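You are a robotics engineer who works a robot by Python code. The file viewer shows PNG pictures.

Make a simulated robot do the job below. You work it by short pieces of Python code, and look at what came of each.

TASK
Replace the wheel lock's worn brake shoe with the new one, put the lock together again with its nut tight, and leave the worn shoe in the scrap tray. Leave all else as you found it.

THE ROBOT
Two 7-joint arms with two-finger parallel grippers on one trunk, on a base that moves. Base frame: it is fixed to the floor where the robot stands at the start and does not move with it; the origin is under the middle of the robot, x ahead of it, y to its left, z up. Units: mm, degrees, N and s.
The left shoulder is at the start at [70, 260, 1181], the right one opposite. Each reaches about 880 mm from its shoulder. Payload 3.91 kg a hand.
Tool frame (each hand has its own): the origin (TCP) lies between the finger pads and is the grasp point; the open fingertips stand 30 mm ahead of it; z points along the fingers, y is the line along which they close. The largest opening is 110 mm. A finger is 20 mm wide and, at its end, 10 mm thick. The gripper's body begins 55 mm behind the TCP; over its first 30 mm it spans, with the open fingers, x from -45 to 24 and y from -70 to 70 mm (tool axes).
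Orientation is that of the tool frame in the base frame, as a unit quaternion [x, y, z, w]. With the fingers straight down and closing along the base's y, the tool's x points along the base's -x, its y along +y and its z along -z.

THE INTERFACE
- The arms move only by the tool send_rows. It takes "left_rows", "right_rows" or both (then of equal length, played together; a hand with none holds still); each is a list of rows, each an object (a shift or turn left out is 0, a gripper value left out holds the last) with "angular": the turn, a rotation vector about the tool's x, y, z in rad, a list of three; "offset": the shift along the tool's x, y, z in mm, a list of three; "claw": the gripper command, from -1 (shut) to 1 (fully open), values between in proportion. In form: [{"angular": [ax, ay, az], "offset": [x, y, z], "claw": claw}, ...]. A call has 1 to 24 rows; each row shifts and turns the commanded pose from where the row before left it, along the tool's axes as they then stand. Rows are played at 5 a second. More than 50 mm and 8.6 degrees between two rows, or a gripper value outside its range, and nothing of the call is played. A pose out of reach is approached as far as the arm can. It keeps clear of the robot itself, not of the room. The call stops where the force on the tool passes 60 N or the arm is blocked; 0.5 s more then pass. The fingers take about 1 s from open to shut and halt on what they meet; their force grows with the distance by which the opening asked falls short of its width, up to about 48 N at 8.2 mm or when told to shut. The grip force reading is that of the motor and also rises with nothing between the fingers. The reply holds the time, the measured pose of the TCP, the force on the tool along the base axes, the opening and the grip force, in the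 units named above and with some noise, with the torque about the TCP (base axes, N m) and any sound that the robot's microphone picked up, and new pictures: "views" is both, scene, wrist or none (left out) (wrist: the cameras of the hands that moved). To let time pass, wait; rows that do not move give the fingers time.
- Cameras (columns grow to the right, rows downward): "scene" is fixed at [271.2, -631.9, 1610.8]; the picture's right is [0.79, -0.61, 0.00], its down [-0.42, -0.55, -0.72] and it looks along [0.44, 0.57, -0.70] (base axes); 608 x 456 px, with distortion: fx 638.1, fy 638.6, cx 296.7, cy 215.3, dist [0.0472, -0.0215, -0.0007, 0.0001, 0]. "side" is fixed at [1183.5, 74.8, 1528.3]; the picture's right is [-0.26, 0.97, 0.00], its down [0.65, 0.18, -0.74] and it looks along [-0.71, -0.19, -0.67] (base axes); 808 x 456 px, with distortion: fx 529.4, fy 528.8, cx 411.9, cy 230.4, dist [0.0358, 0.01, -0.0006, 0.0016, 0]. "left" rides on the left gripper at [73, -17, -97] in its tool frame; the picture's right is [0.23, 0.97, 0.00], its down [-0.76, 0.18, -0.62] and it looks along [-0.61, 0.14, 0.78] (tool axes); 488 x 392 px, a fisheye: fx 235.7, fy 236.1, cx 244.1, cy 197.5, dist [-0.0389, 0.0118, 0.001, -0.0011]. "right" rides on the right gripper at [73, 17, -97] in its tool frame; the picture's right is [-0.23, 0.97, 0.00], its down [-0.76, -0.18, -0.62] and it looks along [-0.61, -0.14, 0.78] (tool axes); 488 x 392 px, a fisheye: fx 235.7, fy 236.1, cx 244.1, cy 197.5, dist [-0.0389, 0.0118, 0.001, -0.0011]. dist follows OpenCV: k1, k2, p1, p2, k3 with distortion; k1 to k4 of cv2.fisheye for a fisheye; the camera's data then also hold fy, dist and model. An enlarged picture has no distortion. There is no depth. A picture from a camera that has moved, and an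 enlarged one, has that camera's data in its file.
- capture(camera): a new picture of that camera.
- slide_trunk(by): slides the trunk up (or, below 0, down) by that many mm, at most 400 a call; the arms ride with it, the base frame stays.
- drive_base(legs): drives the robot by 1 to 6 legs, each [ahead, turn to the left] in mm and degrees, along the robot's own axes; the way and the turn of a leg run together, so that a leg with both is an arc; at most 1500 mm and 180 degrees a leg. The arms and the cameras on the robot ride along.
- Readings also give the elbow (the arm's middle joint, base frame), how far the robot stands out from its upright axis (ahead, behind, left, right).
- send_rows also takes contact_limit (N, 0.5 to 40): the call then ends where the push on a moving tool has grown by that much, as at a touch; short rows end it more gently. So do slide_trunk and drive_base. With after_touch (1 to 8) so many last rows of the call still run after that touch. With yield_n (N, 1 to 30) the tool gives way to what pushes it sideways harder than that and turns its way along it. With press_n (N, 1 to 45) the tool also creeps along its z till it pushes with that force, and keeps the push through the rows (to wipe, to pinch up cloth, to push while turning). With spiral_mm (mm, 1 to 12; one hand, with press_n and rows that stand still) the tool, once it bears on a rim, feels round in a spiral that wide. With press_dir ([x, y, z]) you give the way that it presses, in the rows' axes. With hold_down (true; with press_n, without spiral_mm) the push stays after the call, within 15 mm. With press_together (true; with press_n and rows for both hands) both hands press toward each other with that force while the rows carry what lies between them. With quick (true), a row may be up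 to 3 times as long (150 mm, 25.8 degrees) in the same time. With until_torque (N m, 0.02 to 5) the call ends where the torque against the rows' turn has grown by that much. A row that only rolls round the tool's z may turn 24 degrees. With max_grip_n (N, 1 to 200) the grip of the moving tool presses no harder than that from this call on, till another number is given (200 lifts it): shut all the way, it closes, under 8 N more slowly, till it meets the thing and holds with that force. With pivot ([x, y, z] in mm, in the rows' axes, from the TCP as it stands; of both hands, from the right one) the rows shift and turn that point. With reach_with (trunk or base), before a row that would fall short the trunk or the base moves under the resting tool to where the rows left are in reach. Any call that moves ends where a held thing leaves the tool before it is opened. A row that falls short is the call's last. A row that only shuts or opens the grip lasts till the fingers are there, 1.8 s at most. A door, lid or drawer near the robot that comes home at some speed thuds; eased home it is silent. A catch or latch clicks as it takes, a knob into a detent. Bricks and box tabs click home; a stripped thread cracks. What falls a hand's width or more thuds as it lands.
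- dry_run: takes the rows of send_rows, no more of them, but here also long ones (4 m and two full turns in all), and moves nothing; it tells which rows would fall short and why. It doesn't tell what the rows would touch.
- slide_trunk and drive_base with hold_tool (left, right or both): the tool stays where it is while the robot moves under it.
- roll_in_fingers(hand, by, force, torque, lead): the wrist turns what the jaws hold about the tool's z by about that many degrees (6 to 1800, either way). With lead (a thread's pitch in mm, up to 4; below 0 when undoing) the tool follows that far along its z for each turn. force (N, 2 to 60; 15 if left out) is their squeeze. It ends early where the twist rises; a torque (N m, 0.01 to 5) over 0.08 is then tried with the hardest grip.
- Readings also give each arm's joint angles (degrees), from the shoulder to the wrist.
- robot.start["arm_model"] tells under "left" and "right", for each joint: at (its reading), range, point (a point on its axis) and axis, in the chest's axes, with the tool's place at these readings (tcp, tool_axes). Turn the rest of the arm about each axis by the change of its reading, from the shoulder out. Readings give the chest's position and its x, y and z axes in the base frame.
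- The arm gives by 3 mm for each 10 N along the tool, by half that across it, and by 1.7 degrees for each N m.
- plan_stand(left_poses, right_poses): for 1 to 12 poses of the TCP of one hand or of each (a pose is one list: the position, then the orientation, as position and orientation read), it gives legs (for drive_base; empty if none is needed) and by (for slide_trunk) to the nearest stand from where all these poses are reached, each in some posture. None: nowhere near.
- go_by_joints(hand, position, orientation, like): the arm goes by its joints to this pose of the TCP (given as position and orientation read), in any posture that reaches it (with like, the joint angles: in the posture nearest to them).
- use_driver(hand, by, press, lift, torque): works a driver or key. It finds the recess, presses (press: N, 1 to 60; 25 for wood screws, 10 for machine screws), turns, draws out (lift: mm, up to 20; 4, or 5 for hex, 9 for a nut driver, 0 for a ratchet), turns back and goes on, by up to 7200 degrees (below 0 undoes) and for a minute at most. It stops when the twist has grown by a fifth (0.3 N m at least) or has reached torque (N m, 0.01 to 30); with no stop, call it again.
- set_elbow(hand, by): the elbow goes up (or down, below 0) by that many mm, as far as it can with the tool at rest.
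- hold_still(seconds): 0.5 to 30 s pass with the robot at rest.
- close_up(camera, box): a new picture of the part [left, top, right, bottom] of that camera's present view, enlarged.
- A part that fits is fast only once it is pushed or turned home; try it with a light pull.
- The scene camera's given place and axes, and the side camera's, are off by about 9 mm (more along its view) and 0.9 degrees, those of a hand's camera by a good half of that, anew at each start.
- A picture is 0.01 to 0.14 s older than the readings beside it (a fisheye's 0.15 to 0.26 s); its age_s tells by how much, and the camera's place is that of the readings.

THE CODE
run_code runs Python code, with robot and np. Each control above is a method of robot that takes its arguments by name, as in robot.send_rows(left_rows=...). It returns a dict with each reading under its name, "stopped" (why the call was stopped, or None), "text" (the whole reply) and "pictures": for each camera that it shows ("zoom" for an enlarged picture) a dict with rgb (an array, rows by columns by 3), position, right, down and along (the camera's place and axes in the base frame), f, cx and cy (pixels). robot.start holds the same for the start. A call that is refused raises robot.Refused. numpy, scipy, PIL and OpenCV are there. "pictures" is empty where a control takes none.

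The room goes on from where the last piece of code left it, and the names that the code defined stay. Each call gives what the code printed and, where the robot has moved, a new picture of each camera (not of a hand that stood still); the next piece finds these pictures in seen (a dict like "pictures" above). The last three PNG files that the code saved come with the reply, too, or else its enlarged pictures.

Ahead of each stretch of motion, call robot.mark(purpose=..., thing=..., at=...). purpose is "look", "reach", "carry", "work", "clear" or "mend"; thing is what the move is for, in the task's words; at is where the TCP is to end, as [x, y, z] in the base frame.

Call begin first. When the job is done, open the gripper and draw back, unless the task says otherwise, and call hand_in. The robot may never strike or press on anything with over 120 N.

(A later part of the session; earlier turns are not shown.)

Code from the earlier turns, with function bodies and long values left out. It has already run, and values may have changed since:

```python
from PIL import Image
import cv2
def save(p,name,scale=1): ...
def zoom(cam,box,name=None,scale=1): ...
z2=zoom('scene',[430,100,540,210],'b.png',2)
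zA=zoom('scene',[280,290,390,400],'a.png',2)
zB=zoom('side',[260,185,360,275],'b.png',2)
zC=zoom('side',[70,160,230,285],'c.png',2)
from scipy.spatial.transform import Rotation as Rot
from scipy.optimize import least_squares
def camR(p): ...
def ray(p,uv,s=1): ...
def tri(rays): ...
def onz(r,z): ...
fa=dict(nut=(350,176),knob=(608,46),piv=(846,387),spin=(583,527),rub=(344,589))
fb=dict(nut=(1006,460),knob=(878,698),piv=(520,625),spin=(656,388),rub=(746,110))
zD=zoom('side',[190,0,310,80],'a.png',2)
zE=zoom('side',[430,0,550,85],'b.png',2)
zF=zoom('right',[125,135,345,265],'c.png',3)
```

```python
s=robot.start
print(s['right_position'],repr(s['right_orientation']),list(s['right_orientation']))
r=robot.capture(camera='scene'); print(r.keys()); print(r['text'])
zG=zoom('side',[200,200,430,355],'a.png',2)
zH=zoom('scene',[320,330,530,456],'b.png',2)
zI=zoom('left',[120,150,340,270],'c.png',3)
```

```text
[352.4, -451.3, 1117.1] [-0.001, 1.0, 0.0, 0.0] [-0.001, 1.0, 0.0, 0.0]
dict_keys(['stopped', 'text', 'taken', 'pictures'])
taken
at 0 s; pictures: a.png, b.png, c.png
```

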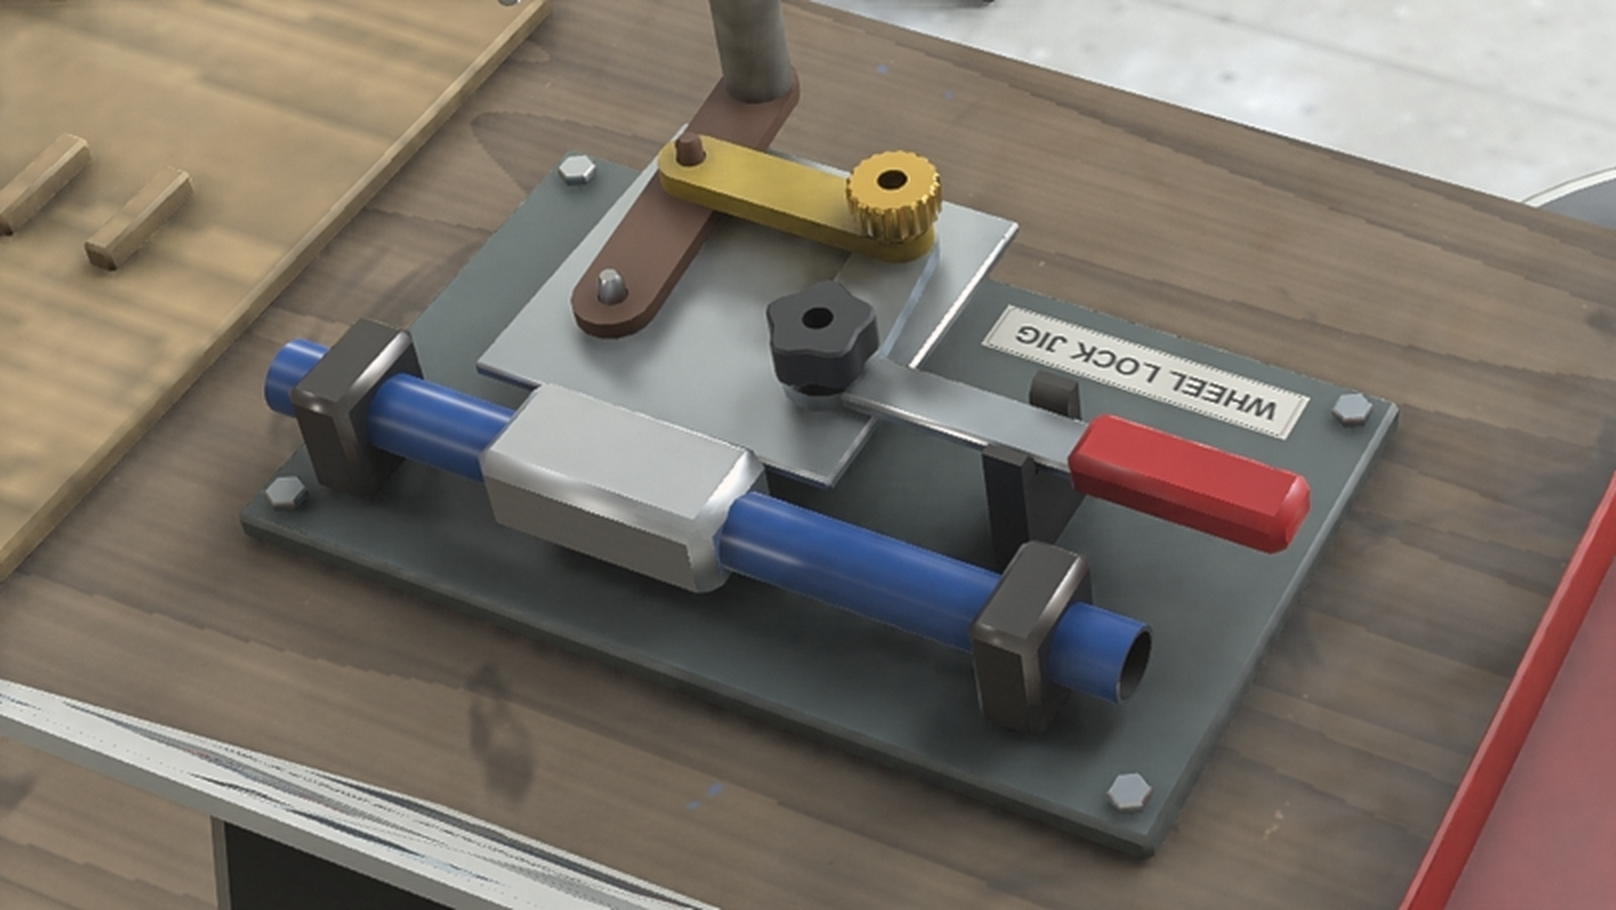

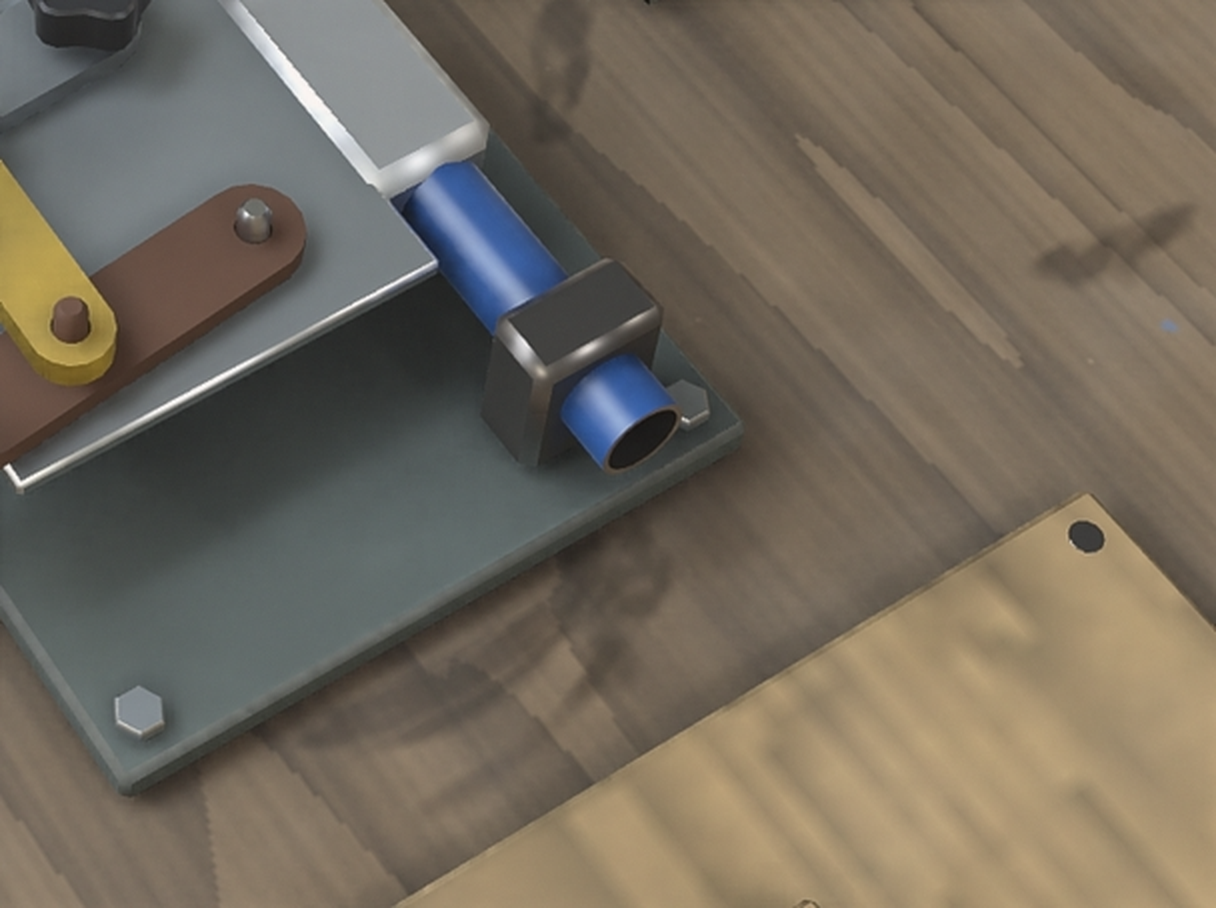

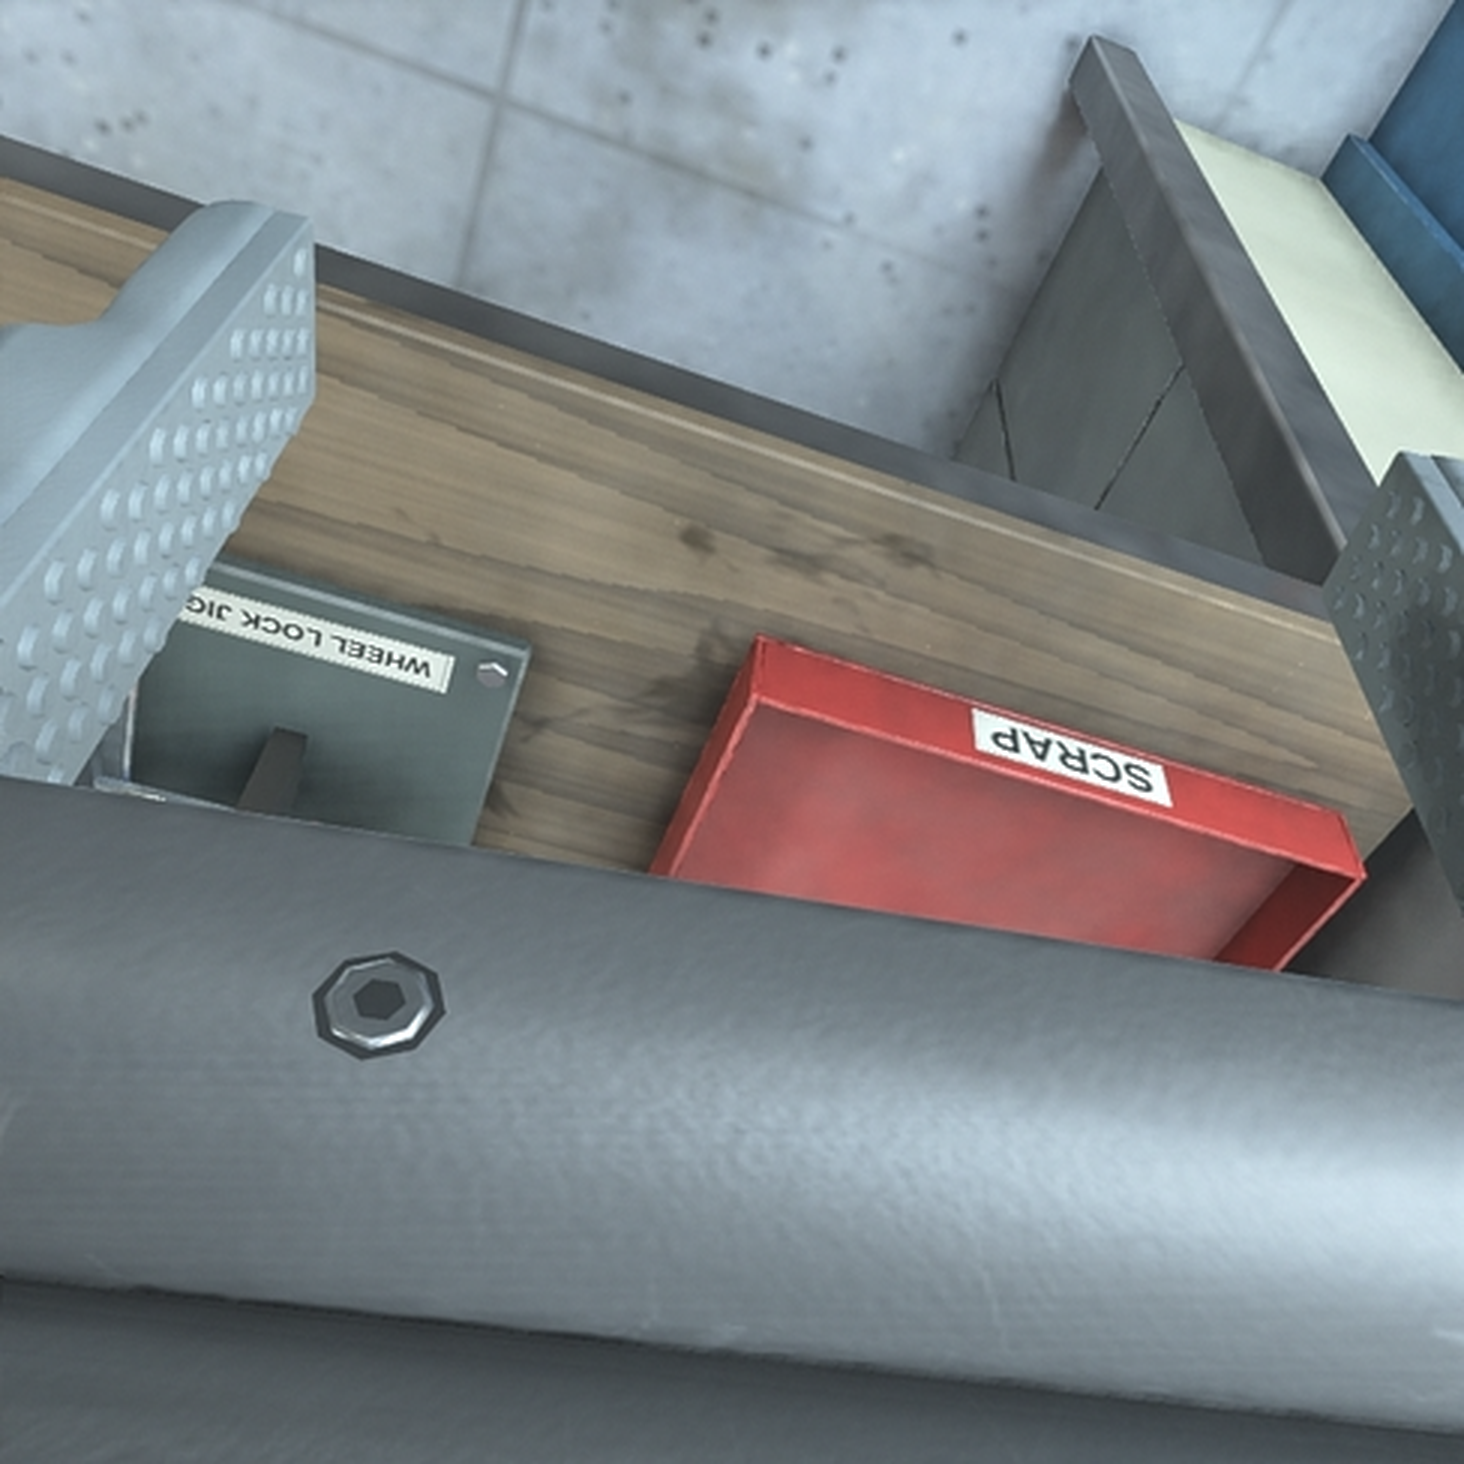

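```python
zJ=zoom('side',[400,245,640,445],'a.png',2)
zK=zoom('scene',[130,105,335,260],'b.png',2)
zL=zoom('side',[90,215,290,335],'c.png',2)
```

```text
at 0 s; pictures: a.png, b.png, c.png
```

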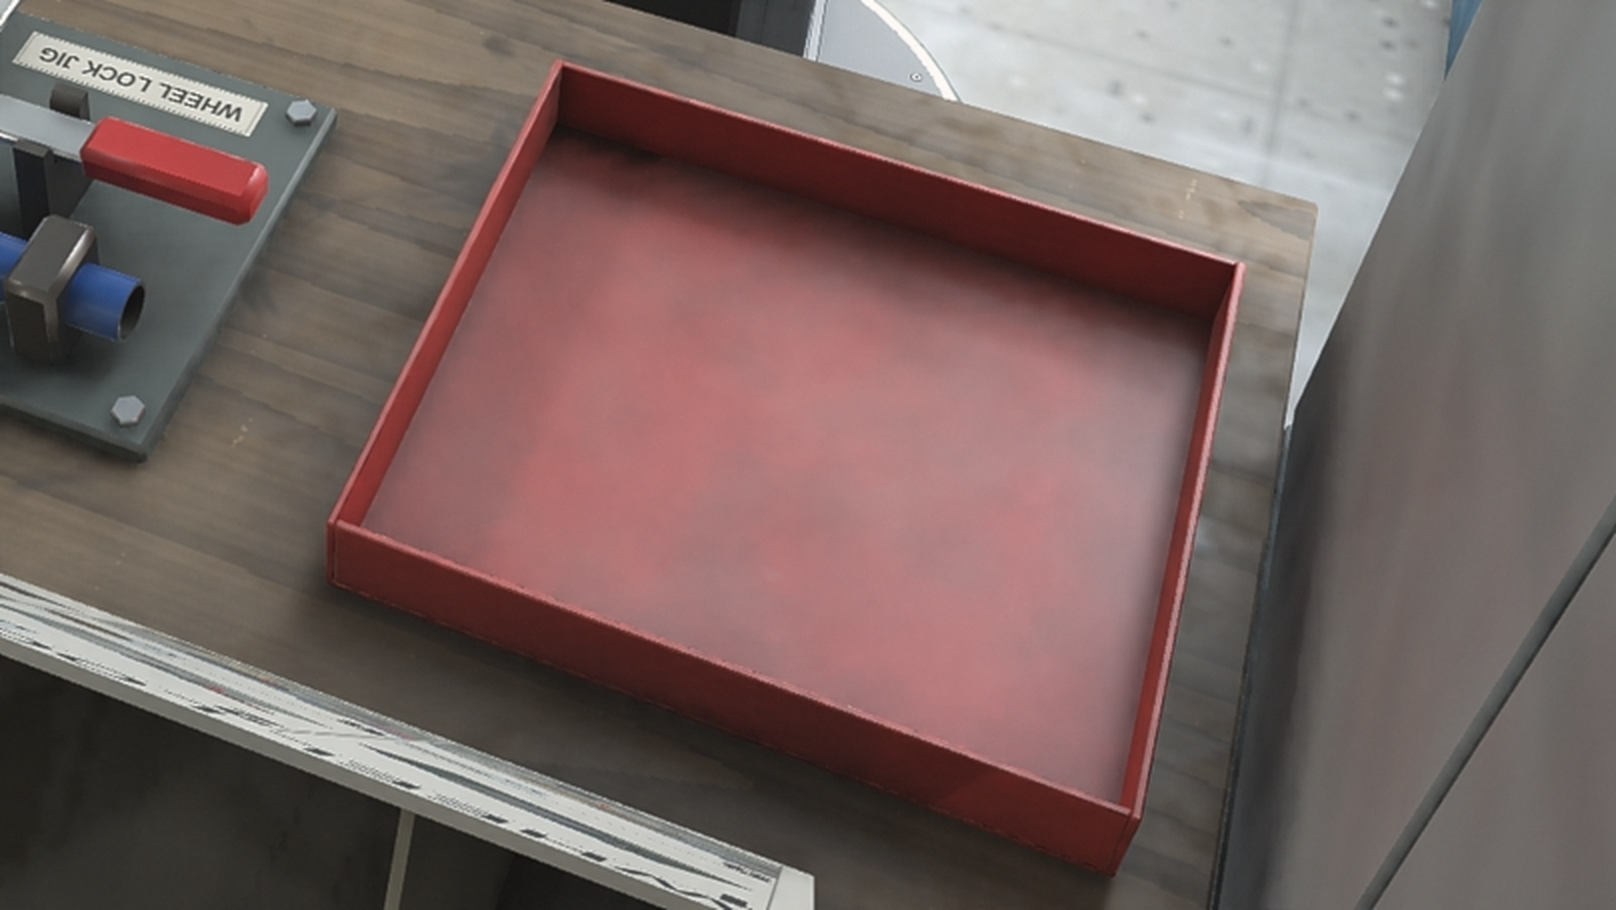

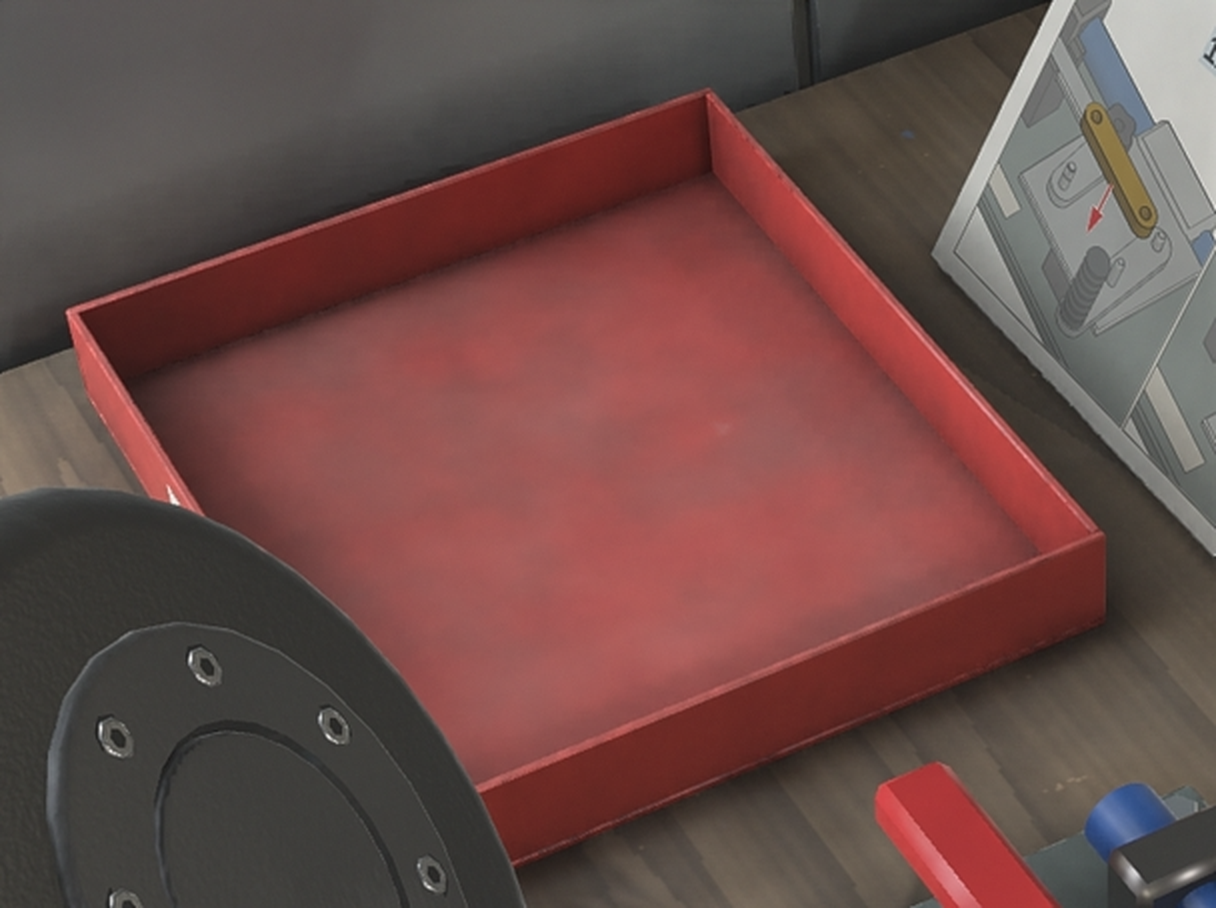

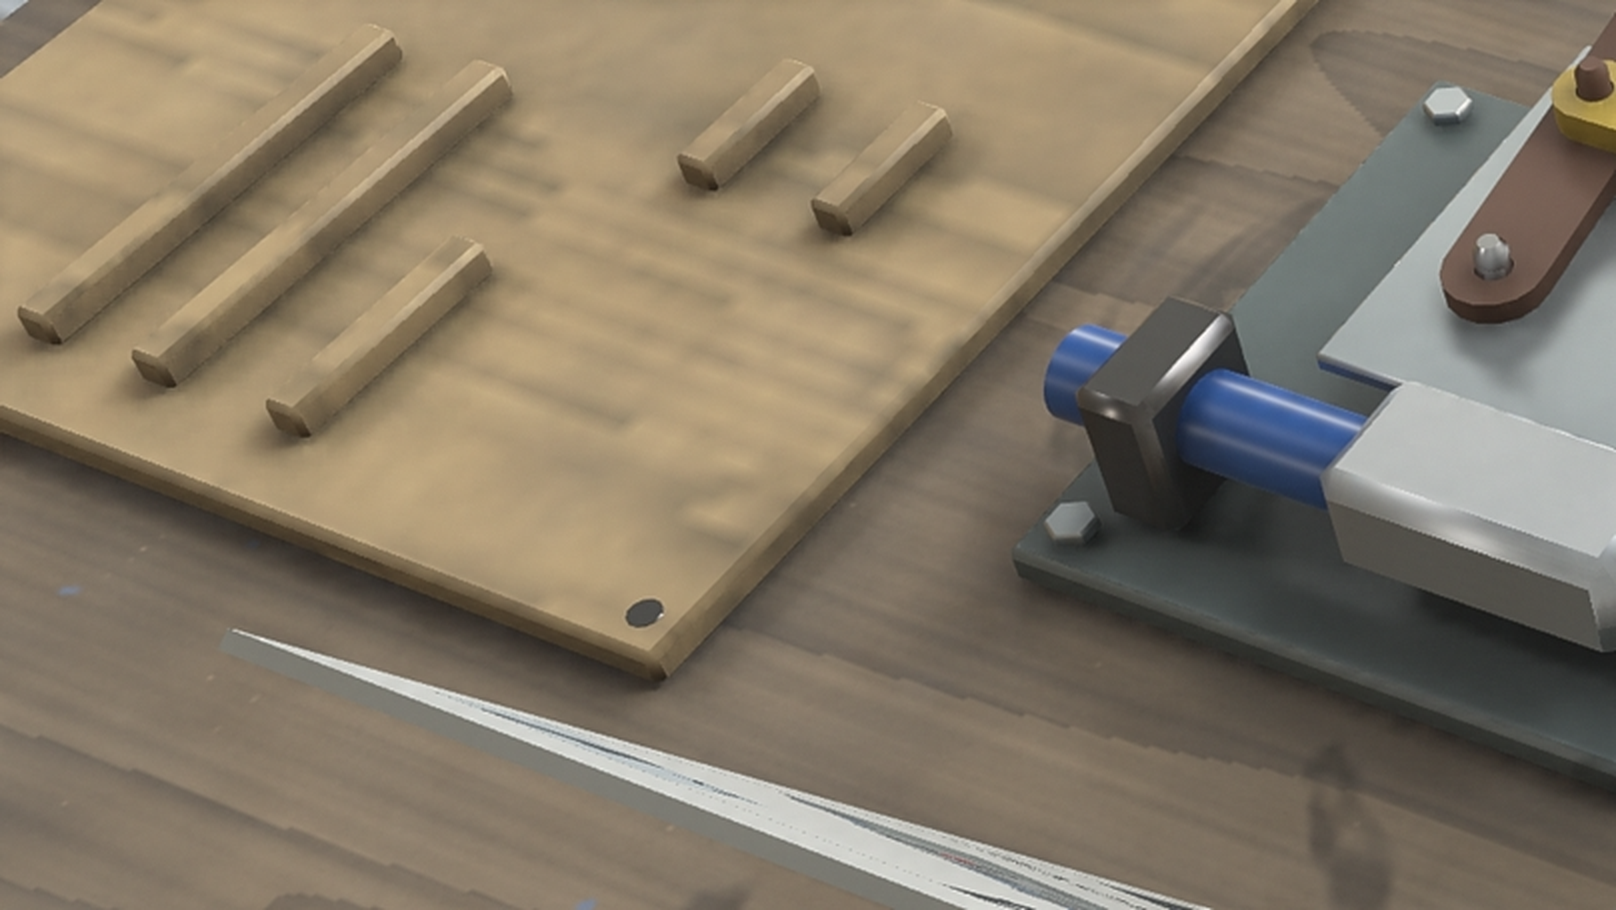

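```python
OBS=[]  # (cam,pic,scale,name,uv,sigma)
TOBS=[] # (cam,pic,scale,pos,quat,width,sx,sy,uv)
def add(cam,p,s,sig=1.5,**k):
    for n,uv in k.items(): OBS.append((cam,{a:b for a,b in p.items() if a!='rgb'},s,n,uv,sig))
def addt(cam,p,s,rd,hand,lst):
    for sx,sy,uv in lst: TOBS.append((cam,{a:b for a,b in p.items() if a!='rgb'},s,np.array(rd[hand+'_position']),np.array(rd[hand+'_orientation']),rd[hand+'_gripper_width'],sx,sy,uv))
add('scene',zA,2,**fa,pFR=(1105,467)); add('side',zB,2,**fb,pFR=(292,778),bsNL=(348,148),jNR=(464,437))
add('right',zF,3,2,bsNL=(1015,443),bsNR=(124,510),bsFL=(1008,1042),bsFR=(378,1075),jNR=(1245,624),rub2=(519,716),pin2=(395,690),pFR=(1364,921))
add('side',zC,2,bsNR=(877,67),bsFR=(97,672),rub2=(1027,123),pin2=(906,176))
add('side',zL,2,bsFL=(644,612),jFR=(1071,519),speck=(68,591))
add('scene',zH,2,bsFL=(1086,536),jNR=(139,708),jFR=(686,401),speck=(1169,326))
add('side',zG,2,jNL=(1351,405))
add('left',zI,3,2,jNL=(491,676),tNR=(754,697),tNL=(1364,878))
add('side',zJ,2,2,tNR=(557,61),tNL=(1244,265),tFL=(1140,817),tFR=(329,522))
add('scene',zK,2,2,tNL=(68,311),tFL=(709,89),tFR=(1104,533))
add('side',zL,2,3,cardR=(232,630)); add('scene',z2,2,3,cardR=(1152,202))
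s=robot.start
addt('right',zF,3,s,'right',[(1,-1,(260,579)),(-1,-1,(338,712)),(1,1,(1331,355)),(-1,1,(1326,522))])
addt('left',zI,3,s,'left',[(1,-1,(311,217)),(-1,-1,(315,395)),(1,1,(1402,453)),(-1,1,(1322,592))])
addt('side',zD,2,s,'right',[(-1,-1,(485,689)),(1,-1,(543,640)),(-1,1,(1113,768))])
addt('side',zE,2,s,'left',[(-1,-1,(428,706)),(-1,1,(1123,787))])
CAMS=['scene','side','right','left']; CC={c:np.zeros(6) for c in CAMS}; P={}; FG=np.array([10.,30,0])
SAMEZ=[['bsNL','bsNR','bsFL','bsFR'],['jNR','jFR','jNL'],['tNR','tNL','tFL','tFR']]
PRI=[] # (name,xyz,sig3)
def pose(cam,p,cc=None):
    c=(cc or CC)[cam]; R0=camR(p)
    return np.array(p['position'],float)+R0@c[:3], R0@Rot.from_rotvec(np.radians(c[3:])).as_matrix()
def proj(cam,p,X,s=1,cc=None):
    o,R=pose(cam,p,cc); q=(np.array(X,float)-o)@R
    return (np.stack([q[...,0]/q[...,2]*p['f']+p['cx'],q[...,1]/q[...,2]*p['f']+p['cy']],-1)+.5)*s-.5
def cray(cam,p,uv,s=1):
    o,R=pose(cam,p); u=(uv[0]+.5)/s-.5; v=(uv[1]+.5)/s-.5
    d=R@np.array([(u-p['cx'])/p['f'],(v-p['cy'])/p['f'],1]); return o,d/np.linalg.norm(d)
def BA(verbose=True):
    global CC,P,FG
    names=sorted({o[3] for o in OBS if sum(q[3]==o[3] for q in OBS)>1})
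    X0=[tri([cray(o[0],o[1],o[4],o[2]) for o in OBS if o[3]==n])[0] for n in names]
    x0=np.concatenate([CC[c] for c in CAMS]+[FG]+X0)
    def un(x): return {c:x[6*i:6*i+6] for i,c in enumerate(CAMS)},x[24:27],{n:x[27+3*i:30+3*i] for i,n in enumerate(names)}
    def f(x,rep=False):
        cc,fg,pp=un(x); r=[]
        for cam,p,s,n,uv,sig in OBS:
            if n not in pp: continue
            k=p['f']*s/np.linalg.norm(pp[n]-p['position']); sg=np.hypot(sig,k*(0.1 if cam in('scene','side') else 0.3))
            e=proj(cam,p,pp[n],s,cc)-uv; r+=list(e/sg)
            if rep and np.abs(e/sg).max()>2: print('  res',cam,n,e,e/k)
        for cam,p,s,pos,q,w,sx,sy,uv in TOBS:
            X=pos+Rot.from_quat(q).apply([sx*fg[0],sy*(w/2+fg[2]),fg[1]])
            k=p['f']*s/np.linalg.norm(X-p['position']); sg=np.hypot(2,k*0.5)
            e=proj(cam,p,X,s,cc)-uv; r+=list(e/sg)
            if rep and np.abs(e/sg).max()>1.5: print('  tres',cam,sx,sy,e,e/k)
        for c in CAMS:
            k=1 if c in('scene','side') else .55
            r+=list(cc[c]/(k*np.array([4.5,4.5,7,.52,.52,.52])))
        r+=list((fg-[10,30,0])/[1,.5,1])
        for g in SAMEZ:
            z=np.array([pp[n][2] for n in g]); r+=list((z-z.mean())/.15)
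        for n,xyz,sg in PRI: r+=list((pp[n]-xyz)/np.array(sg))
        return np.array(r)
    S=least_squares(f,x0,loss='soft_l1',f_scale=2); CC,FG,P=un(S.x); f(S.x,True)
    sd=np.sqrt(np.diag(np.linalg.inv(S.jac.T@S.jac)))
    print('cost',S.cost,len(S.fun)-len(x0),'FG',FG)
    for c in CAMS: print(c,CC[c])
    if verbose:
        for i,n in enumerate(names): print(n,P[n],sd[27+3*i:30+3*i])
BA()
```

```text
res side speck [ 5.6  -0.06] [ 1.27 -0.01]
  res scene speck [412.05  -0.36] [97.07 -0.09]
cost 547.1181085764564 66 FG [ 9.57 29.93  0.93]
scene [-2.05  0.31  2.72 -0.37 -0.11  1.24]
side [-1.03  1.97 -4.84 -0.39  0.48  0.23]
right [-0.09 -4.79 -0.71 -0.29  0.3  -0.13]
left [-2.35  3.16  2.65  0.11 -0.2   0.02]
bsFL [ 738.93 -452.51  858.62] [0.77 1.2  0.96]
bsFR [ 701.91 -709.29  858.57] [0.92 1.52 0.96]
bsNL [ 471.14 -414.42  858.61] [0.76 0.68 0.94]
bsNR [ 434.28 -671.64  858.6 ] [0.93 1.11 0.95]
cardR [ 926.57 -303.55 1113.82] [1.05 1.59 1.1 ]
jFR [ 693.49 -374.35  862.18] [0.76 1.04 0.96]
jNL [583.91 -88.39 862.23] [1.04 0.68 0.96]
jNR [ 546.51 -353.28  862.23] [0.75 0.77 0.95]
knob [ 639.58 -226.22  917.48] [0.82 0.77 0.92]
nut [ 587.24 -223.83  923.53] [0.84 0.69 0.92]
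pFR [ 659.15 -325.1   892.18] [0.75 0.9  0.94]
pin2 [ 500.38 -610.52  879.97] [0.83 1.01 1.02]
piv [ 629.81 -295.28  907.23] [0.77 0.82 0.92]
rub [ 531.88 -291.77  941.19] [0.84 0.69 0.91]
rub2 [ 499.26 -565.64  905.93] [0.75 0.87 0.93]
speck [ 812.18 -503.44  933.23] [0.86 1.51 1.04]
spin [ 577.32 -292.83  915.13] [0.79 0.74 0.92]
tFL [806.66 216.73 883.59] [1.49 1.05 1.1 ]
tFR [770.93 -28.83 883.61] [1.15 0.99 1.09]
tNL [590.41 248.74 883.56] [1.43 0.94 1.1 ]
tNR [554.43   3.14 883.57] [1.2  0.76 1.09]
at 0 s; pictures: none, as the robot has not moved
```

```python
OBS[:]=[o for o in OBS if o[3]!='speck']
BA()
def circ(c,r,n=48): 
    a=np.linspace(0,2*np.pi,n); return np.array(c,float)+np.stack([r*np.cos(a),r*np.sin(a),0*a],1)
def overlay(cam,p,curves,name,s=2):
    im=cv2.resize(p['rgb'],None,fx=s,fy=s,interpolation=cv2.INTER_CUBIC)
    for i,c in enumerate(curves):
        uv=proj(cam,p,c,s); cv2.polylines(im,[np.round(uv*16).astype(np.int32)],False,[(255,0,0),(0,255,0),(0,120,255),(255,0,255)][i%4],1,cv2.LINE_AA,4)
    Image.fromarray(im).save(name)
def hz(cam,p,uv,s,xy):
    o,d=cray(cam,p,uv,s); t=np.dot(np.array(xy[:2])-o[:2],d[:2])/np.dot(d[:2],d[:2]); return o+t*d
print('link top at spin',hz('scene',zA,(583,557),2,P['spin']),hz('side',zB,(660,420),2,P['spin']))
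print('shoe top at piv',hz('scene',zA,(843,418),2,P['piv']),hz('side',zB,(526,658),2,P['piv']))
Z=np.array([0,0,1.])
cv=[circ(P['nut'],13),circ(P['nut'],4),circ(P['nut']-12*Z,13),circ(P['nut']-16*Z,10),circ(P['nut']-24*Z,10),circ(P['spin']-7.5*Z,10),circ(P['spin']-7.5*Z,4.5),circ(P['spin']-15.5*Z,10),circ(P['piv']-7.5*Z,12),circ(P['piv']-7.5*Z,4.5),circ(P['piv']-13.5*Z,12),circ(P['rub'],11),circ(P['rub']-42*Z,11),circ(P['knob'],15)]
overlay('scene',zA,cv,'a.png');overlay('side',zB,cv,'b.png')
```

```text
cost 14.16218330047063 65 FG [ 9.57 29.92  0.95]
scene [-0.76  2.75  4.44 -0.25 -0.18  1.28]
side [-0.52  1.18 -4.98 -0.44  0.45  0.24]
right [ 0.01 -4.74 -0.78 -0.28  0.27 -0.15]
left [-2.36  3.18  2.61  0.12 -0.2   0.03]
bsFL [ 738.66 -452.46  858.55] [0.76 1.19 0.95]
bsFR [ 701.92 -709.73  858.5 ] [0.91 1.5  0.96]
bsNL [ 471.12 -414.58  858.54] [0.76 0.68 0.94]
bsNR [ 434.29 -671.94  858.53] [0.92 1.1  0.95]
cardR [ 925.71 -304.24 1113.16] [1.03 1.57 1.09]
jFR [ 693.24 -374.35  862.12] [0.75 1.03 0.96]
jNL [583.86 -88.41 862.18] [1.04 0.68 0.96]
jNR [ 546.47 -353.33  862.19] [0.75 0.77 0.95]
knob [ 639.34 -226.4   917.29] [0.81 0.77 0.92]
nut [ 587.07 -224.04  923.37] [0.83 0.68 0.92]
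pFR [ 658.89 -325.21  892.05] [0.74 0.89 0.94]
pin2 [ 500.39 -610.75  879.94] [0.83 1.01 1.02]
piv [ 629.57 -295.44  907.09] [0.77 0.81 0.92]
rub [ 531.77 -292.    941.07] [0.84 0.68 0.91]
rub2 [ 499.26 -565.83  905.92] [0.75 0.86 0.93]
spin [ 577.16 -293.01  915.01] [0.79 0.73 0.92]
tFL [806.57 216.86 883.58] [1.49 1.05 1.1 ]
tFR [770.73 -28.88 883.59] [1.14 0.98 1.09]
tNL [590.51 248.76 883.55] [1.42 0.95 1.09]
tNR [554.41   3.14 883.56] [1.2  0.76 1.09]
link top at spin [ 577.3  -293.14  906.83] [ 577.34 -293.31  907.68]
shoe top at piv [ 629.59 -295.46  898.62] [ 629.69 -295.62  899.45]
at 0 s; pictures: a.png, b.png
```

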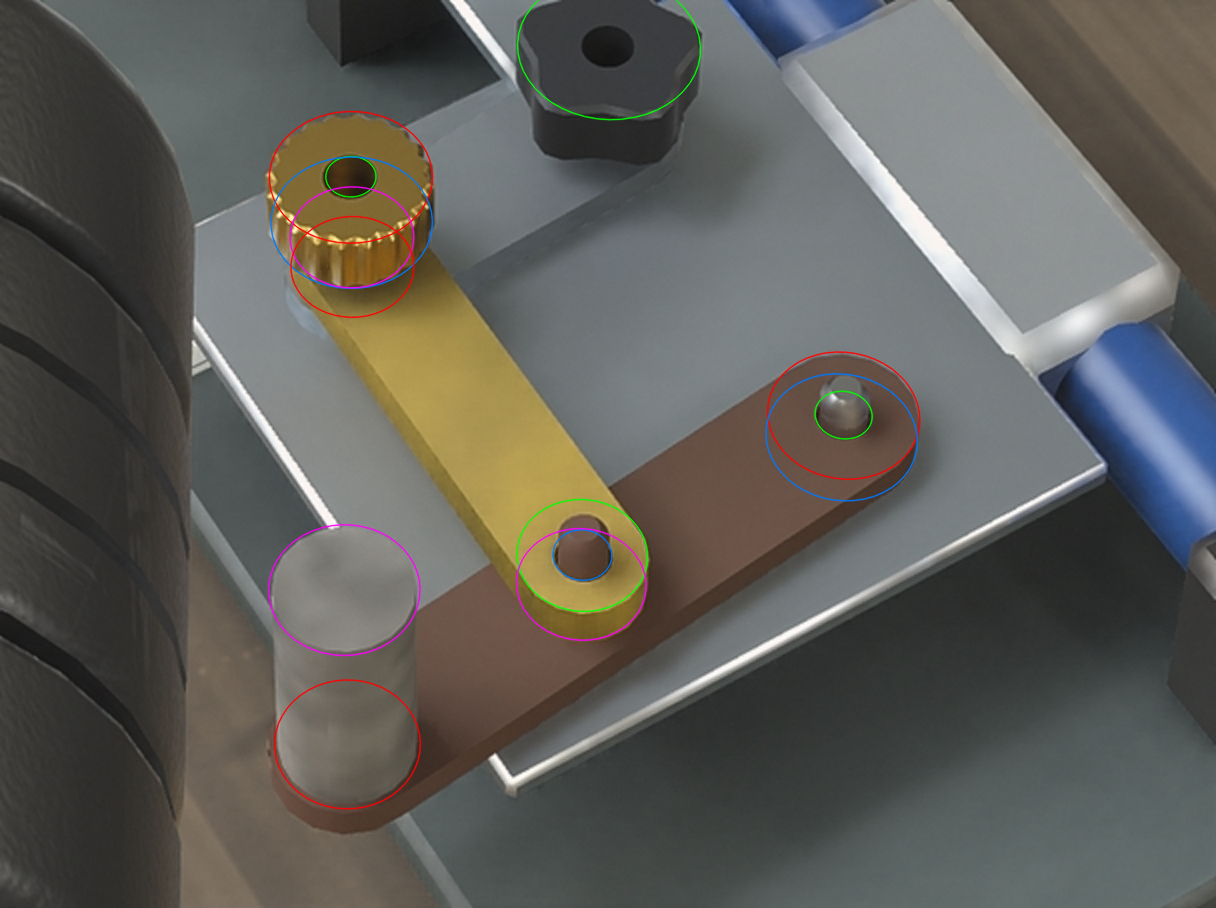

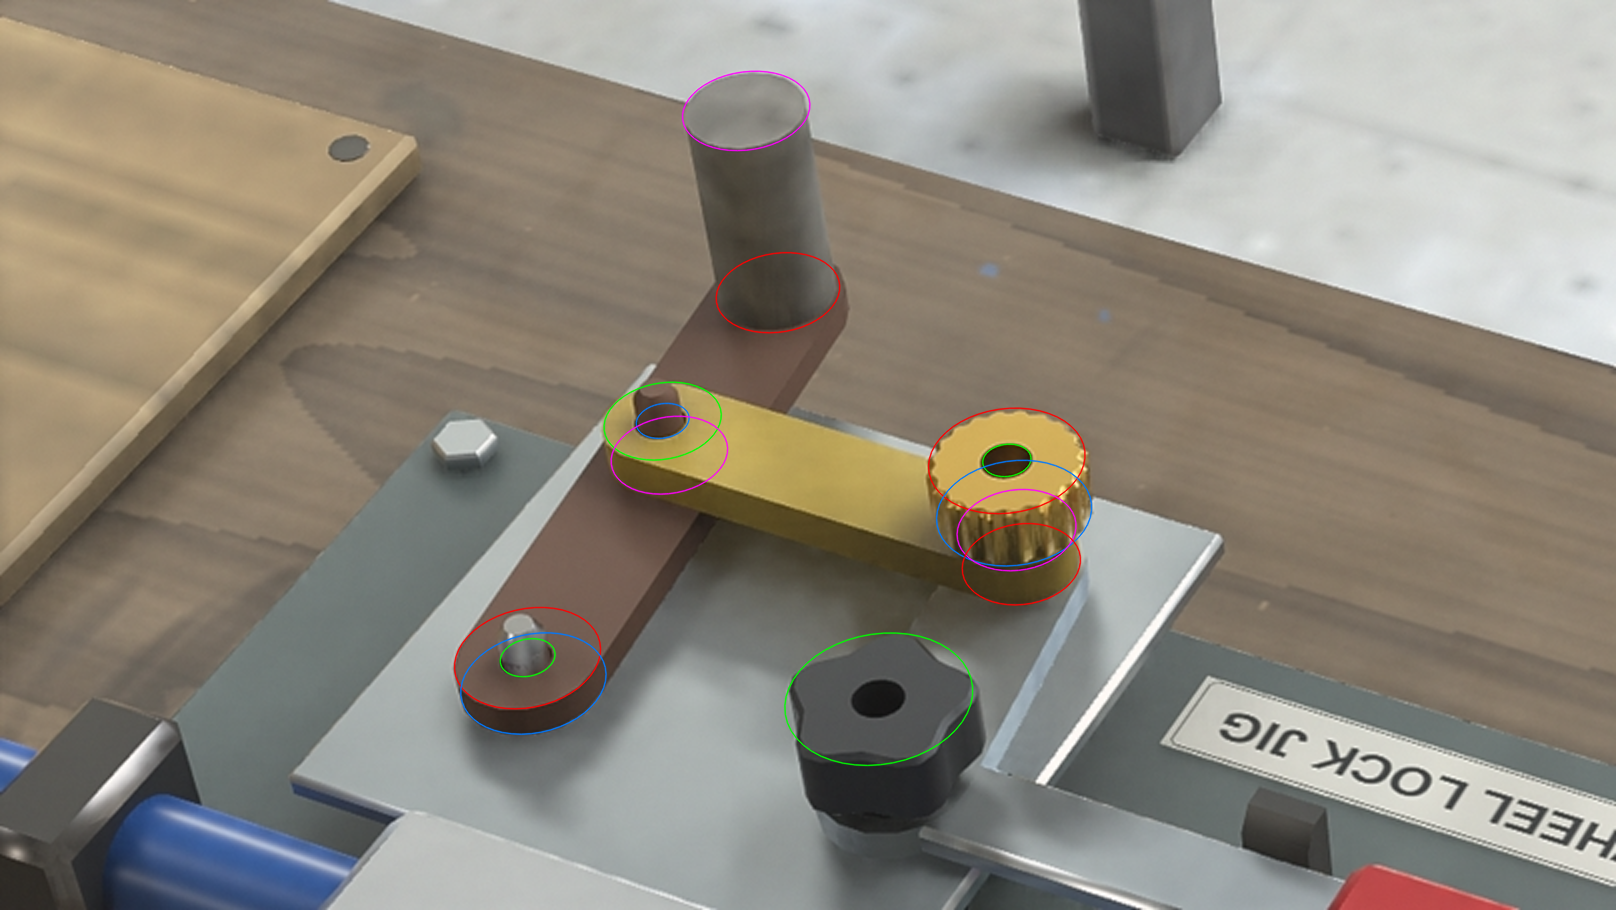

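```python
r1=tri([cray('side',zC,(1088,459),2),cray('right',zF,(776,793),3)]); r2=tri([cray('side',zC,(1214,502),2),cray('right',zF,(894,785),3)])
print(r1,r2)
zr=(r1[0][2]+r2[0][2])/2
r3=onz(cray('side',zC,(986,549),2),zr); r4=onz(cray('side',zC,(1115,593),2),zr); print(r3,r4,(r1[0]+r2[0]+r3+r4)/4)
hole2=onz(cray('side',zC,(759,191),2),864); print('hole2',hole2,np.linalg.norm((hole2-P['rub2'])[:2]),np.linalg.norm((P['piv']-P['rub'])[:2]),np.linalg.norm((P['nut']-P['spin'])[:2]))
print('tray floor',hz('side',zJ,(558,123),2,P['tNR']+[3,2,0]),hz('scene',zK,(712,172),2,P['tFL']-[3,2,0]),'table',hz('scene',zK,(1104,624),2,P['tFR']))
RD=Rot.from_quat([0,1,0,0])
def ori(yaw): return Rot.from_euler('z',yaw,degrees=True)*RD
last=robot.start
def cur(): return np.array(last['right_position'],float),Rot.from_quat(last['right_orientation'])
def ypr(R): return (R*RD.inv()).as_euler('ZYX',degrees=True)
def claw(w): return float(np.clip(w/55-1,-1,1))
def plan(pts,R1,w=None,rad=40,vmax=42,wmax=7.5,rot=(0,1),start=None,nmin=2,wat=0):
    p0,R0=start or cur(); pts=[p0]+[np.array(p,float) for p in pts]
    if not isinstance(R1,Rot): R1=ori(R1)
    C=[pts[0]]
    for a,b,c in zip(pts,pts[1:],pts[2:]):
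        la=np.linalg.norm(b-a); lc=np.linalg.norm(c-b)
        s=b+(a-b)/la*min(rad,la*.5); e=b+(c-b)/lc*min(rad,lc*.5)
        C+=[(1-t)**2*s+2*t*(1-t)*b+t*t*e for t in np.linspace(0,1,15)]
    C=np.array(C+[pts[-1]]); S=np.r_[0,np.cumsum(np.linalg.norm(np.diff(C,axis=0),axis=1)+1e-9)]
    rv=(R0.inv()*R1).as_rotvec()
    for n in range(nmin,80):
        v=np.minimum(np.minimum(np.arange(n)+.7,n-np.arange(n)-.3)/3,1); u=np.cumsum(v)/v.sum()
        ps=[p0]+[np.array([np.interp(x*S[-1],S,C[:,k]) for k in range(3)]) for x in u]
        Rs=[R0]+[R0*Rot.from_rotvec(rv*np.clip((x-rot[0])/(rot[1]-rot[0]),0,1)) for x in u]
        rows=[dict(offset=[float(x) for x in Rs[i].inv().apply(ps[i+1]-ps[i])],angular=[float(x) for x in (Rs[i].inv()*Rs[i+1]).as_rotvec()]) for i in range(n)]
        if max(np.linalg.norm(r['offset']) for r in rows)<=vmax and max(np.degrees(np.linalg.norm(r['angular'])) for r in rows)<=wmax: break
    if w is not None: rows[min(wat,n-1)]['claw']=claw(w)
    return rows
def show(r):
    global last; last=r
    p,R=cur(); print('t',r['clock'],'stop',r['stopped'],'pos',p,'ypr',ypr(R),'F',r['right_wrist_force'],'T',r['right_ft_torque'],'w',r['right_gripper_width'],'g',r['right_grasp_force'],'\n  joints',r['right_joint angles'],'elbow',r['right_elbow'],{k:v for k,v in r.items() if k not in robot.start})
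    return r
def send(rows,**k): return show(robot.send_rows(right_rows=rows,**k))
def pl(p,y): return [float(x) for x in p]+[float(x) for x in ori(y).as_quat()]
print(robot.plan_stand(right_poses=[pl([587,-224,940],30),pl([582,-258,926],82),pl([532,-292,935],-2),pl([610,55,895],-2),pl([610,55,980],-2),pl([499,-566,900],-88),pl([600,-500,895],82)])['text'])
rows=plan([[587,-224,1040],[587,-224,972]],35,w=44,rot=(0,.85)); print(len(rows)); print(robot.dry_run(right_rows=rows)['text'])
```

```text
(array([ 578.58, -510.57,  866.93]), [np.float64(0.23113017774350347), np.float64(0.23113017774342687)]) (array([ 584.41, -471.31,  866.4 ]), [np.float64(0.1688551949571503), np.float64(0.1688551949572929)])
[ 614.78 -517.2   866.66] [ 620.66 -477.41  866.66] [ 599.61 -494.12  866.66]
hole2 [ 499.94 -663.37  864.  ] 97.53935339766915 97.8574534340077 69.68298084310575
tray floor [557.32   5.9  853.22] [803.89 214.66 852.62] table [770.81 -28.95 848.01]
legs: [[0.0, 45.0], [106.1, 0.0], [0.0, -45.0]]
by: 0.0
12
right hand would fall short: row 8, 9, 10 (row 8: joint 2, 5 at its end (1 is at the shoulder); short by 15.0 mm and 2.0 degrees; another posture of the arm reaches the last pose; with reach_with the robot looks for a place from which the rows are in reach)
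at 0 s; pictures: scene, side
```

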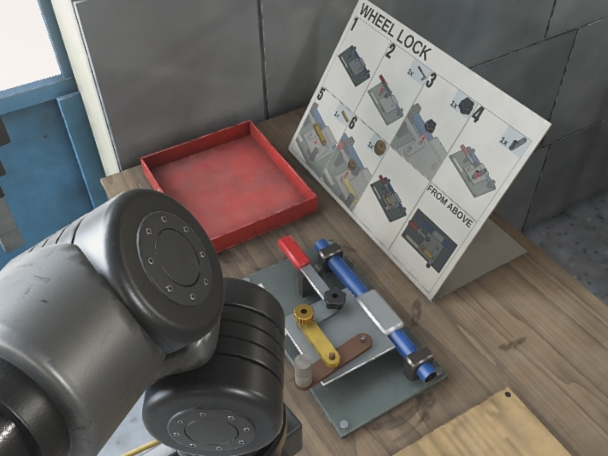

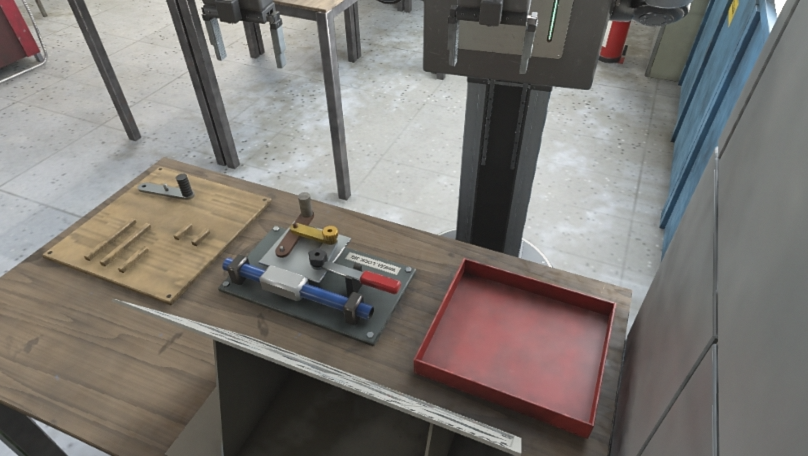

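```python
AM=robot.start['arm_model']
def fk(hand,q,h=1181.3,allp=False):
    m=AM[hand]; R=np.eye(3); t=np.zeros(3); pts=[]
    for i in range(7):
        a=np.array(m['axis'][i]); a/=np.linalg.norm(a); p=np.array(m['point'][i]); pts.append(R@p+t+[0.9,0,h])
        Ri=Rot.from_rotvec(a*np.radians(q[i]-m['at'][i])).as_matrix()
        t=R@(p-Ri@p)+t; R=R@Ri
    if allp: return np.array(pts)
    return R@np.array(m['tcp'])+t+[0.9,0,h],R@np.array(m['tool_axes']).T
from scipy.optimize import minimize
def best(hand,p,yaw,h,q0=None):
    m=AM[hand]; rg=np.array(m['range']); Rt=ori(yaw).as_matrix() if not isinstance(yaw,Rot) else yaw.as_matrix()
    def c(x):
        a,R=fk(hand,x[:7],h); return np.r_[(a-p)/10,np.degrees(Rot.from_matrix(R@Rt.T).as_rotvec())]
    q=np.array(q0 if q0 is not None else m['at'],float)
    q=least_squares(lambda x:np.r_[c(x),1e-3*(x-q)],q).x
    S=minimize(lambda x:-x[7],np.r_[q,0],constraints=[dict(type='eq',fun=c),dict(type='ineq',fun=lambda x:np.r_[x[:6]-rg[:6,0]-x[7],rg[:6,1]-x[:6]-x[7]])],method='SLSQP',options=dict(maxiter=60))
    return S.x,np.abs(c(S.x)).max()
for h in (1181,1260,1340,1410):
    print(h)
    for n,p,y in [('nut',[587,-224,940],35),('nutup',[587,-224,1010],35),('shoe',[532,-292,935],0),('tray',[610,55,895],0),('trayup',[600,40,980],0),('new',[499,-566,900],0),('rail',[600,-494,895],82)]:
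        x,e=best('right',p,y,h); print('  ',n,np.round(x),round(e,2))
```

```text
1181
   nut [-75. 156.  66.  85. -74.  15. 116.  -9.] 0.0
   nutup [-74. 155.  80.  82. -89.  14. 111.  -8.] 0.0
   shoe [-66. 147.  51. 103. -62.  14. 156.   0.] 0.0
   tray [-80. 202.  44.  45. -56.  41. 166. -55.] 0.0
   trayup [-72. 197.  59.  50. -72.  36. 158. -50.] 0.0
   new [-53. 134.   6.  88. -35.  27. 127.  13.] 0.0
   rail [-66. 147.  17.  72. -36.  35.  52.  -0.] 0.0
1260
   nut [-79. 160.  54.  84. -59.  14. 119. -13.] 0.0
   nutup [-76. 157.  65.  85. -72.  15. 116. -10.] 0.0
   shoe [-71. 152.  39. 100. -47.  10. 158.  -5.] 0.0
   tray [-89. 205.  34.  40. -47.  41. 171. -58.] 0.0
   trayup [-83. 197.  63.  45. -73.  25. 155. -50.] 0.0
   new [-66. 140.  -2.  84. -15.  24. 136.   0.] 0.0
   rail [-75. 155.  -2.  68.  -5.  35.  70.  -9.] 0.0
1340
   nut [-84. 165.  42.  79. -45.  14. 122. -18.] 0.0
   nutup [-79. 160.  52.  84. -57.  14. 119. -13.] 0.0
   shoe [-77. 158.  28.  94. -32.   8. 160. -11.] 0.0
   tray [-100.  209.   12.   30.  -26.   48.  187.  -62.] 0.0
   trayup [-90. 200.  53.  41. -63.  27. 157. -53.] 0.0
   new [-80. 142.  -1.  76.  -6.  22. 141. -14.] 0.0
   rail [-88. 156.  -0.  58.  -1.  34.  74. -22.] 0.0
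1410
   nut [-90. 171.  30.  72. -32.  16. 126. -24.] 0.0
   nutup [-84. 165.  42.  79. -45.  14. 122. -18.] 0.0
   shoe [-85. 166.  17.  87. -19.   8. 165. -19.] 0.0
   tray [-1.16e+02  2.08e+02 -1.30e+01  1.00e+01 -0.00e+00  5.60e+01  2.10e+02 -4.29e+08] 0.92
   trayup [-97. 204.  33.  36. -46.  36. 169. -57.] 0.0
   new [-93. 145.   0.  65.   1.  23. 146. -27.] 0.0
   rail [-101.  157.    3.   43.    2.   37.   76.  -35.] 0.0
at 0 s; pictures: none, as the robot has not moved
```

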